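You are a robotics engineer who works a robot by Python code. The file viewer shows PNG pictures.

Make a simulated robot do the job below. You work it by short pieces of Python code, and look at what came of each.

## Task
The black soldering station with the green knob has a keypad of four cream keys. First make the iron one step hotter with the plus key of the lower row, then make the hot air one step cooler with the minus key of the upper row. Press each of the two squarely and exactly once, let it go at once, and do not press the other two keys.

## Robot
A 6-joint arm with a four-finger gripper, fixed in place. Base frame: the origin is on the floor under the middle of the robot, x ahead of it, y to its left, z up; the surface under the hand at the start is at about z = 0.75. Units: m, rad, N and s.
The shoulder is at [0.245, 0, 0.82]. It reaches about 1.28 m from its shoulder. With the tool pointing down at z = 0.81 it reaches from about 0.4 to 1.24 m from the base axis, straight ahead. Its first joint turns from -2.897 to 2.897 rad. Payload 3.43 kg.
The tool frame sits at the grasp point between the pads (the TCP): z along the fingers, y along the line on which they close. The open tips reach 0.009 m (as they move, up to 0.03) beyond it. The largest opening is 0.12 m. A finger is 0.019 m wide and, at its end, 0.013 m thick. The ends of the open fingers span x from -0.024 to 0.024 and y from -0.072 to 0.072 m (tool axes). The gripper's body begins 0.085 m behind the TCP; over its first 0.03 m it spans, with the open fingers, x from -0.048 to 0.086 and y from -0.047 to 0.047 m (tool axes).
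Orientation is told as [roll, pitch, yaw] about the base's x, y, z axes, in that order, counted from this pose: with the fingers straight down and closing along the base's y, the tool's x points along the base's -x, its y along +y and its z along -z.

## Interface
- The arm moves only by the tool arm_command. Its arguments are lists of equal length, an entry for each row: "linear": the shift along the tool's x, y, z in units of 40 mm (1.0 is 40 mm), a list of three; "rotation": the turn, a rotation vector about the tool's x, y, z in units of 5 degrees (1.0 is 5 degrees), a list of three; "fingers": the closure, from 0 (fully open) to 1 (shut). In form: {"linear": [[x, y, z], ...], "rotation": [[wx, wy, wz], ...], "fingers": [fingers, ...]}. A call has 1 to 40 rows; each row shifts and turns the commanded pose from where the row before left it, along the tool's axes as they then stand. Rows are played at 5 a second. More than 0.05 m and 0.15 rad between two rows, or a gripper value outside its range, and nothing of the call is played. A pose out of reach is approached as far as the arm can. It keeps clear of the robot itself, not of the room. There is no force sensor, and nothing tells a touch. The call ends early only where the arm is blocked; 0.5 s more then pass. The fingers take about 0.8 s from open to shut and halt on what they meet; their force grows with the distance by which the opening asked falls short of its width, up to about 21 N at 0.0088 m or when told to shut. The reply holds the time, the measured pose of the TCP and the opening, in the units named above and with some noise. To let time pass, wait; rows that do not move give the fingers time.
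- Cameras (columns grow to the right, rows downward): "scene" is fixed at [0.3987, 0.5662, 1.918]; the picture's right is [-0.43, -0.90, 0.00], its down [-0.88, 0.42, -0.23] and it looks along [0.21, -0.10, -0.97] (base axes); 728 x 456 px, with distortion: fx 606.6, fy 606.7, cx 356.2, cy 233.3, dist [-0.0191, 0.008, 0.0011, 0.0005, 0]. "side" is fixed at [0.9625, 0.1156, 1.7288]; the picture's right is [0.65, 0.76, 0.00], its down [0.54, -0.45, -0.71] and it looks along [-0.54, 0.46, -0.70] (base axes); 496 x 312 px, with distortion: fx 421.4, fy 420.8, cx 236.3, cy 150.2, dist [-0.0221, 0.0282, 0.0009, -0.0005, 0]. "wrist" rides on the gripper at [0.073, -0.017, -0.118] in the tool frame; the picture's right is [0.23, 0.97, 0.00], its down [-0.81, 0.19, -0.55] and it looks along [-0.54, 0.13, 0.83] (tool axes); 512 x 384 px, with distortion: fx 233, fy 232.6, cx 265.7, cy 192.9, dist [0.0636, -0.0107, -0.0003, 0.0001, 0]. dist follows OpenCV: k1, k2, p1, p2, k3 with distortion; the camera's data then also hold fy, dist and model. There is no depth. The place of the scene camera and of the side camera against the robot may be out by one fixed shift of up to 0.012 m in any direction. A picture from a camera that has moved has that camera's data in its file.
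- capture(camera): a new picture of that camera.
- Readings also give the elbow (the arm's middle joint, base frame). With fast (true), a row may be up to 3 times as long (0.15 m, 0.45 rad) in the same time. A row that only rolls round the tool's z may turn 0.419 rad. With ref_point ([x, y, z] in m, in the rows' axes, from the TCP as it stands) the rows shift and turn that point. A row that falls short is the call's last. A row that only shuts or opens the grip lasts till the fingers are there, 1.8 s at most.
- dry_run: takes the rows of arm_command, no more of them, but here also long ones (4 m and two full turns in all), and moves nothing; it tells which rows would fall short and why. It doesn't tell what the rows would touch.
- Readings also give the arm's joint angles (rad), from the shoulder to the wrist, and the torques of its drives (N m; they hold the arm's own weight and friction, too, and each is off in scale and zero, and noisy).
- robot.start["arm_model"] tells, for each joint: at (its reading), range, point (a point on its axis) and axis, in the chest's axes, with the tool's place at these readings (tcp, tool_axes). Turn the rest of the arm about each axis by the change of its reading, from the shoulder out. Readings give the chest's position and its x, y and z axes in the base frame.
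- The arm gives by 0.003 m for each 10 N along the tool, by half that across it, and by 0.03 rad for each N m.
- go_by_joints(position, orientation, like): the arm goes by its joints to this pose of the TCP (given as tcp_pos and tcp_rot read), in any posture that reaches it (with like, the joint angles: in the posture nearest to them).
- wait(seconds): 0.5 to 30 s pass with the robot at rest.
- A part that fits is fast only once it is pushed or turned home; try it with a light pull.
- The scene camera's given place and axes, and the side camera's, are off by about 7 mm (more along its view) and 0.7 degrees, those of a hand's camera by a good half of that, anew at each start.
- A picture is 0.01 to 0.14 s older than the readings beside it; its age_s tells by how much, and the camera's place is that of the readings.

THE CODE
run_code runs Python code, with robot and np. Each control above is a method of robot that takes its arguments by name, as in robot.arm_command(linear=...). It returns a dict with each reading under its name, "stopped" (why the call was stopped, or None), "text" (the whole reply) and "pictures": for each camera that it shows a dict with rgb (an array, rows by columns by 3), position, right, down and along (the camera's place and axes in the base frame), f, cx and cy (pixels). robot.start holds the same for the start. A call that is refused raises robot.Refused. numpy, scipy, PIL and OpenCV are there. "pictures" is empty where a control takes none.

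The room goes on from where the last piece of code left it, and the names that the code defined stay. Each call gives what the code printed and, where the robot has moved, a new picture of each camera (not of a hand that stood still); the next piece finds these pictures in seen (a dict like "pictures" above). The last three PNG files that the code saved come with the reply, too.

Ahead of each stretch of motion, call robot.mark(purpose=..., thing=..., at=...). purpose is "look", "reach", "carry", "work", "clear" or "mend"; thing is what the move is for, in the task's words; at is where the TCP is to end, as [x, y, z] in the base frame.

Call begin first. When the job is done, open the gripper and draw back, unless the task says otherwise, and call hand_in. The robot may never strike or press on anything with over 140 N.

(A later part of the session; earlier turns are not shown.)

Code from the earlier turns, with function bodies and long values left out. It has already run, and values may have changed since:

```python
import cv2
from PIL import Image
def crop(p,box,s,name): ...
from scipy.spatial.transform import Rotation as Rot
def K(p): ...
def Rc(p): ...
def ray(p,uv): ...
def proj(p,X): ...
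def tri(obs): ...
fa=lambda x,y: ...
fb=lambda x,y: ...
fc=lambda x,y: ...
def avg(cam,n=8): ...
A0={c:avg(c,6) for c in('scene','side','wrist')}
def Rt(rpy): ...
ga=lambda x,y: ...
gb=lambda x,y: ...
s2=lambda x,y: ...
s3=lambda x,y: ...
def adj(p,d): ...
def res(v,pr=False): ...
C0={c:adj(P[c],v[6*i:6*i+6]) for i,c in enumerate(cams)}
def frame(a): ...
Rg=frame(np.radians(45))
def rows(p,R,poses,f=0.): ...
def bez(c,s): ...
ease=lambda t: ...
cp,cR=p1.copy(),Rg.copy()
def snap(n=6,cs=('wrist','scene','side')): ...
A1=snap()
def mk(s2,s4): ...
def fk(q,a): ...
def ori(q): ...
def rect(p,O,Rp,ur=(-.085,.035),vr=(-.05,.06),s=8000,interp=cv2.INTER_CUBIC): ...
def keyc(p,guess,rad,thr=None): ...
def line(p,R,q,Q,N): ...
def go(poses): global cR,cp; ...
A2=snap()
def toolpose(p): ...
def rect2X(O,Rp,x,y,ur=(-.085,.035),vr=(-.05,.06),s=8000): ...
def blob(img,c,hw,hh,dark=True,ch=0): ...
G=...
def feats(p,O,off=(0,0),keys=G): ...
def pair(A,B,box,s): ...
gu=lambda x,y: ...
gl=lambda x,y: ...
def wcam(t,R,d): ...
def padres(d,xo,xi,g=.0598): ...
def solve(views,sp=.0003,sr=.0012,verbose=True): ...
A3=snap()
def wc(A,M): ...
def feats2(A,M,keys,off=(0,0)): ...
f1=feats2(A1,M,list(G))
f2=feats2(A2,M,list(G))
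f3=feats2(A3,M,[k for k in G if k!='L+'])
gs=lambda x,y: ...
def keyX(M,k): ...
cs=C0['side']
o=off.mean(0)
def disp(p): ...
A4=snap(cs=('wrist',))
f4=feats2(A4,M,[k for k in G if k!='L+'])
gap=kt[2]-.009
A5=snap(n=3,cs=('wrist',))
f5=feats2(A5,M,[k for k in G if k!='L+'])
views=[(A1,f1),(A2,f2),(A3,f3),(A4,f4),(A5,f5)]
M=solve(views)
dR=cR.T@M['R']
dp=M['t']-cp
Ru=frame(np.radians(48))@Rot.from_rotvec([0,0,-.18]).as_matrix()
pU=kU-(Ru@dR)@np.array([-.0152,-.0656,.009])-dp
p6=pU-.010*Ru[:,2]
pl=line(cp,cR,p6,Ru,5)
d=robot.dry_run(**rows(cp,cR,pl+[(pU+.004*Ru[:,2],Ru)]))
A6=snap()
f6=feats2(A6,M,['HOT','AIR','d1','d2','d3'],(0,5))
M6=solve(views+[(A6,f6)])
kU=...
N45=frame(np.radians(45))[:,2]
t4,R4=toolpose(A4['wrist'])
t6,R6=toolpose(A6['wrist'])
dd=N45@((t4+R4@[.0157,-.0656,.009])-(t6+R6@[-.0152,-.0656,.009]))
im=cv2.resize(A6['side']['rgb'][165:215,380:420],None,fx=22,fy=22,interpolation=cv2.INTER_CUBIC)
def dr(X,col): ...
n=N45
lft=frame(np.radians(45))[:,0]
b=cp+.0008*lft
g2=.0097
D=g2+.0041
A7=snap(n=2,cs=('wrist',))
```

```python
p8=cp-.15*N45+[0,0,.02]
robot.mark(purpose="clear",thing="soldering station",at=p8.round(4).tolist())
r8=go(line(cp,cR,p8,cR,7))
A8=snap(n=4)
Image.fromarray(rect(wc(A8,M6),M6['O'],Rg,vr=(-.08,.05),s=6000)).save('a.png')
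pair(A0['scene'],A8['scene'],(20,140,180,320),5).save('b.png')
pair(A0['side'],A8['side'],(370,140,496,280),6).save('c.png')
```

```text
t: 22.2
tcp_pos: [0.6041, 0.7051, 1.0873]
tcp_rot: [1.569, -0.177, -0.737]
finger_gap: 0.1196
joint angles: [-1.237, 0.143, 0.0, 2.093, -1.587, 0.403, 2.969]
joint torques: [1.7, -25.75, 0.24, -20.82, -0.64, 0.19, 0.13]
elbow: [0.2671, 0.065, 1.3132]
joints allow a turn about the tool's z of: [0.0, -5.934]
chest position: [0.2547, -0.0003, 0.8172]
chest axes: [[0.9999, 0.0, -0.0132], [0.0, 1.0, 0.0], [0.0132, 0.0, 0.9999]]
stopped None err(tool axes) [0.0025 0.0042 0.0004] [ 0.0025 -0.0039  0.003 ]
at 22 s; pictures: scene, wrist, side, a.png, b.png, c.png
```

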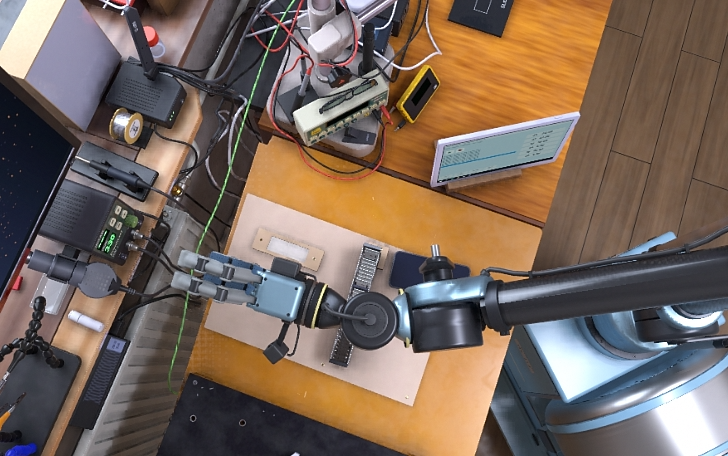

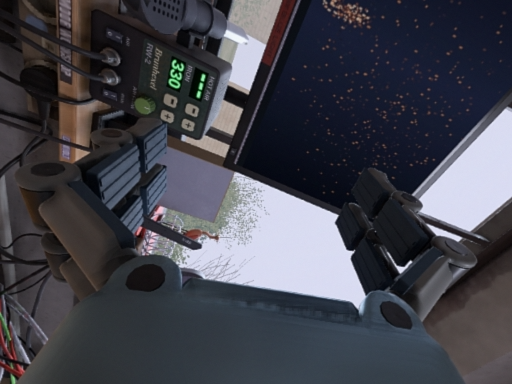

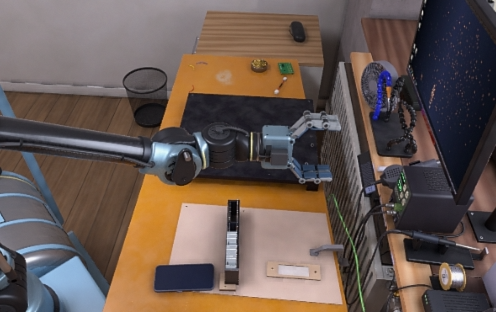

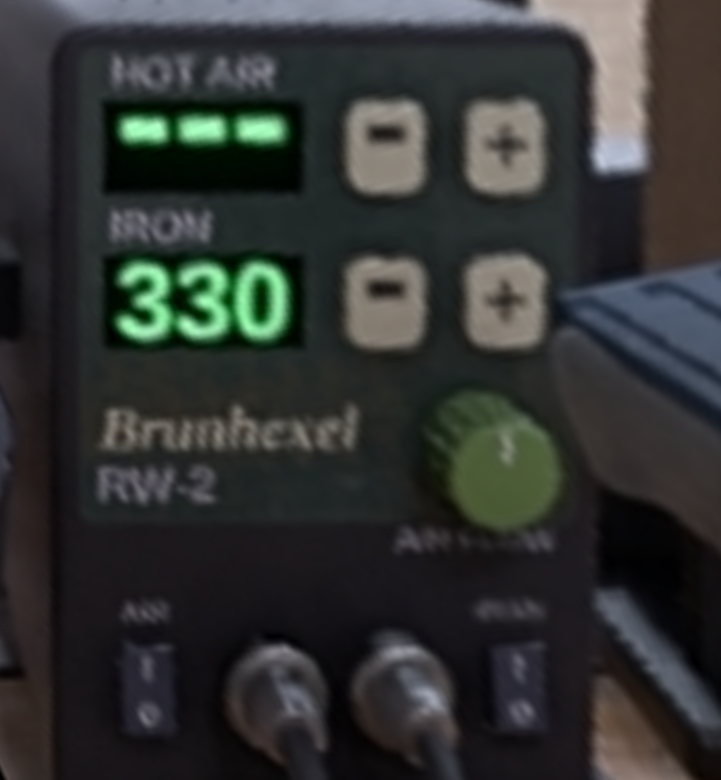

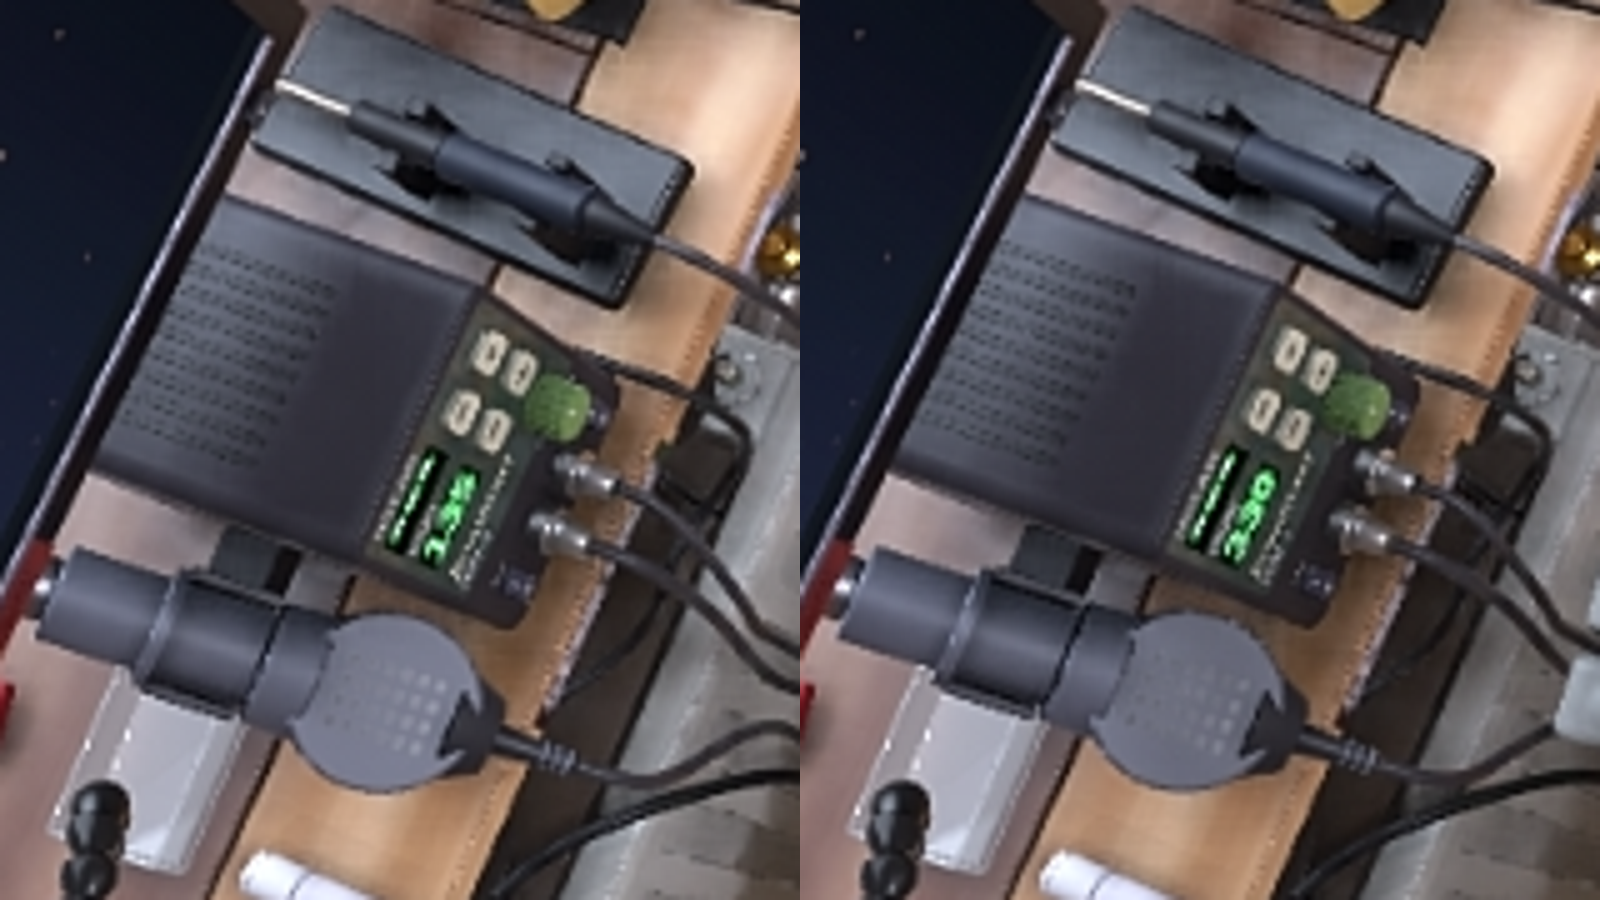

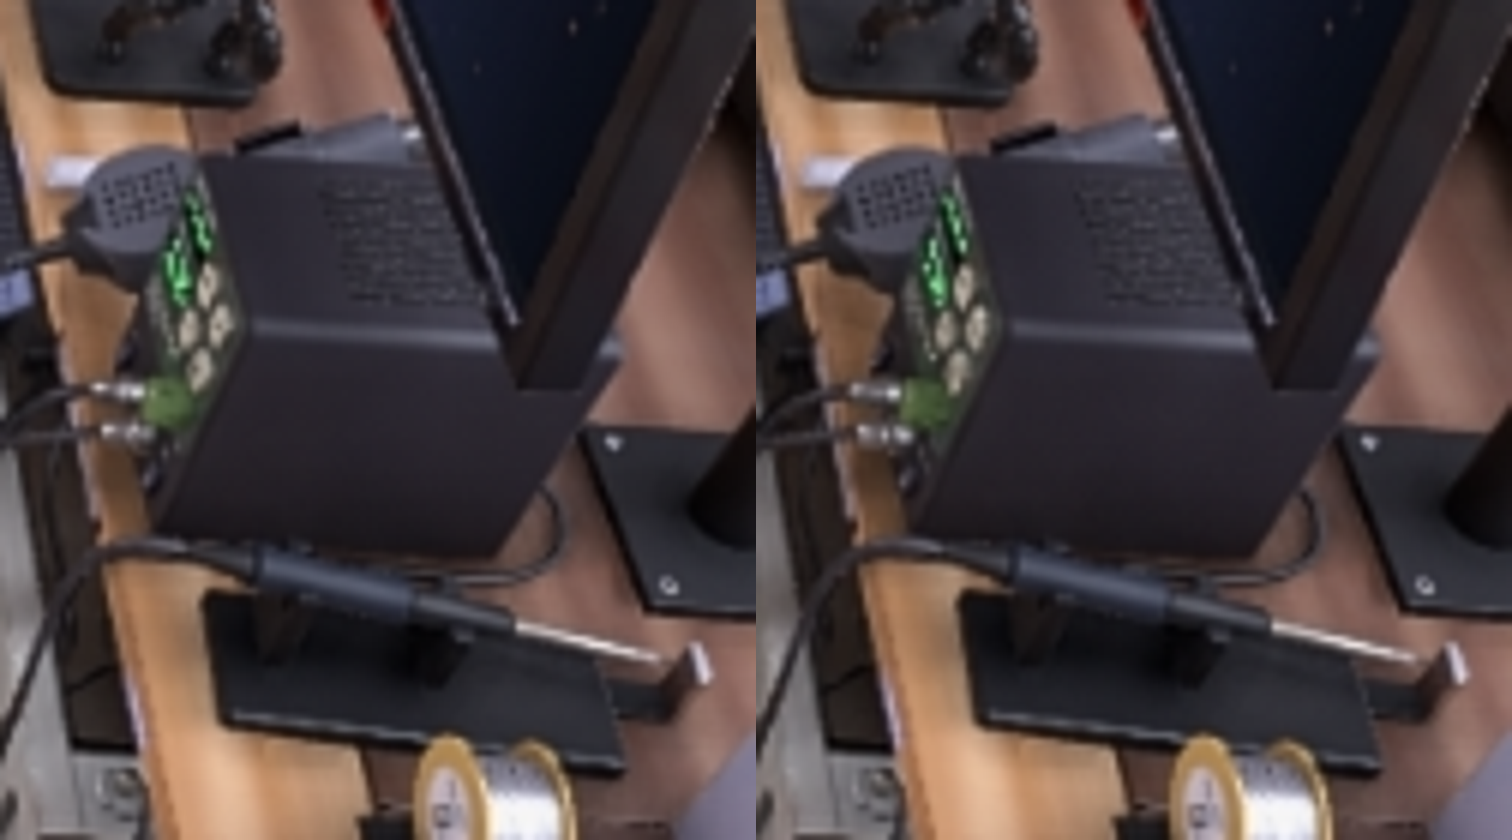

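Request:
hand_in()

```text
Handed in.
```

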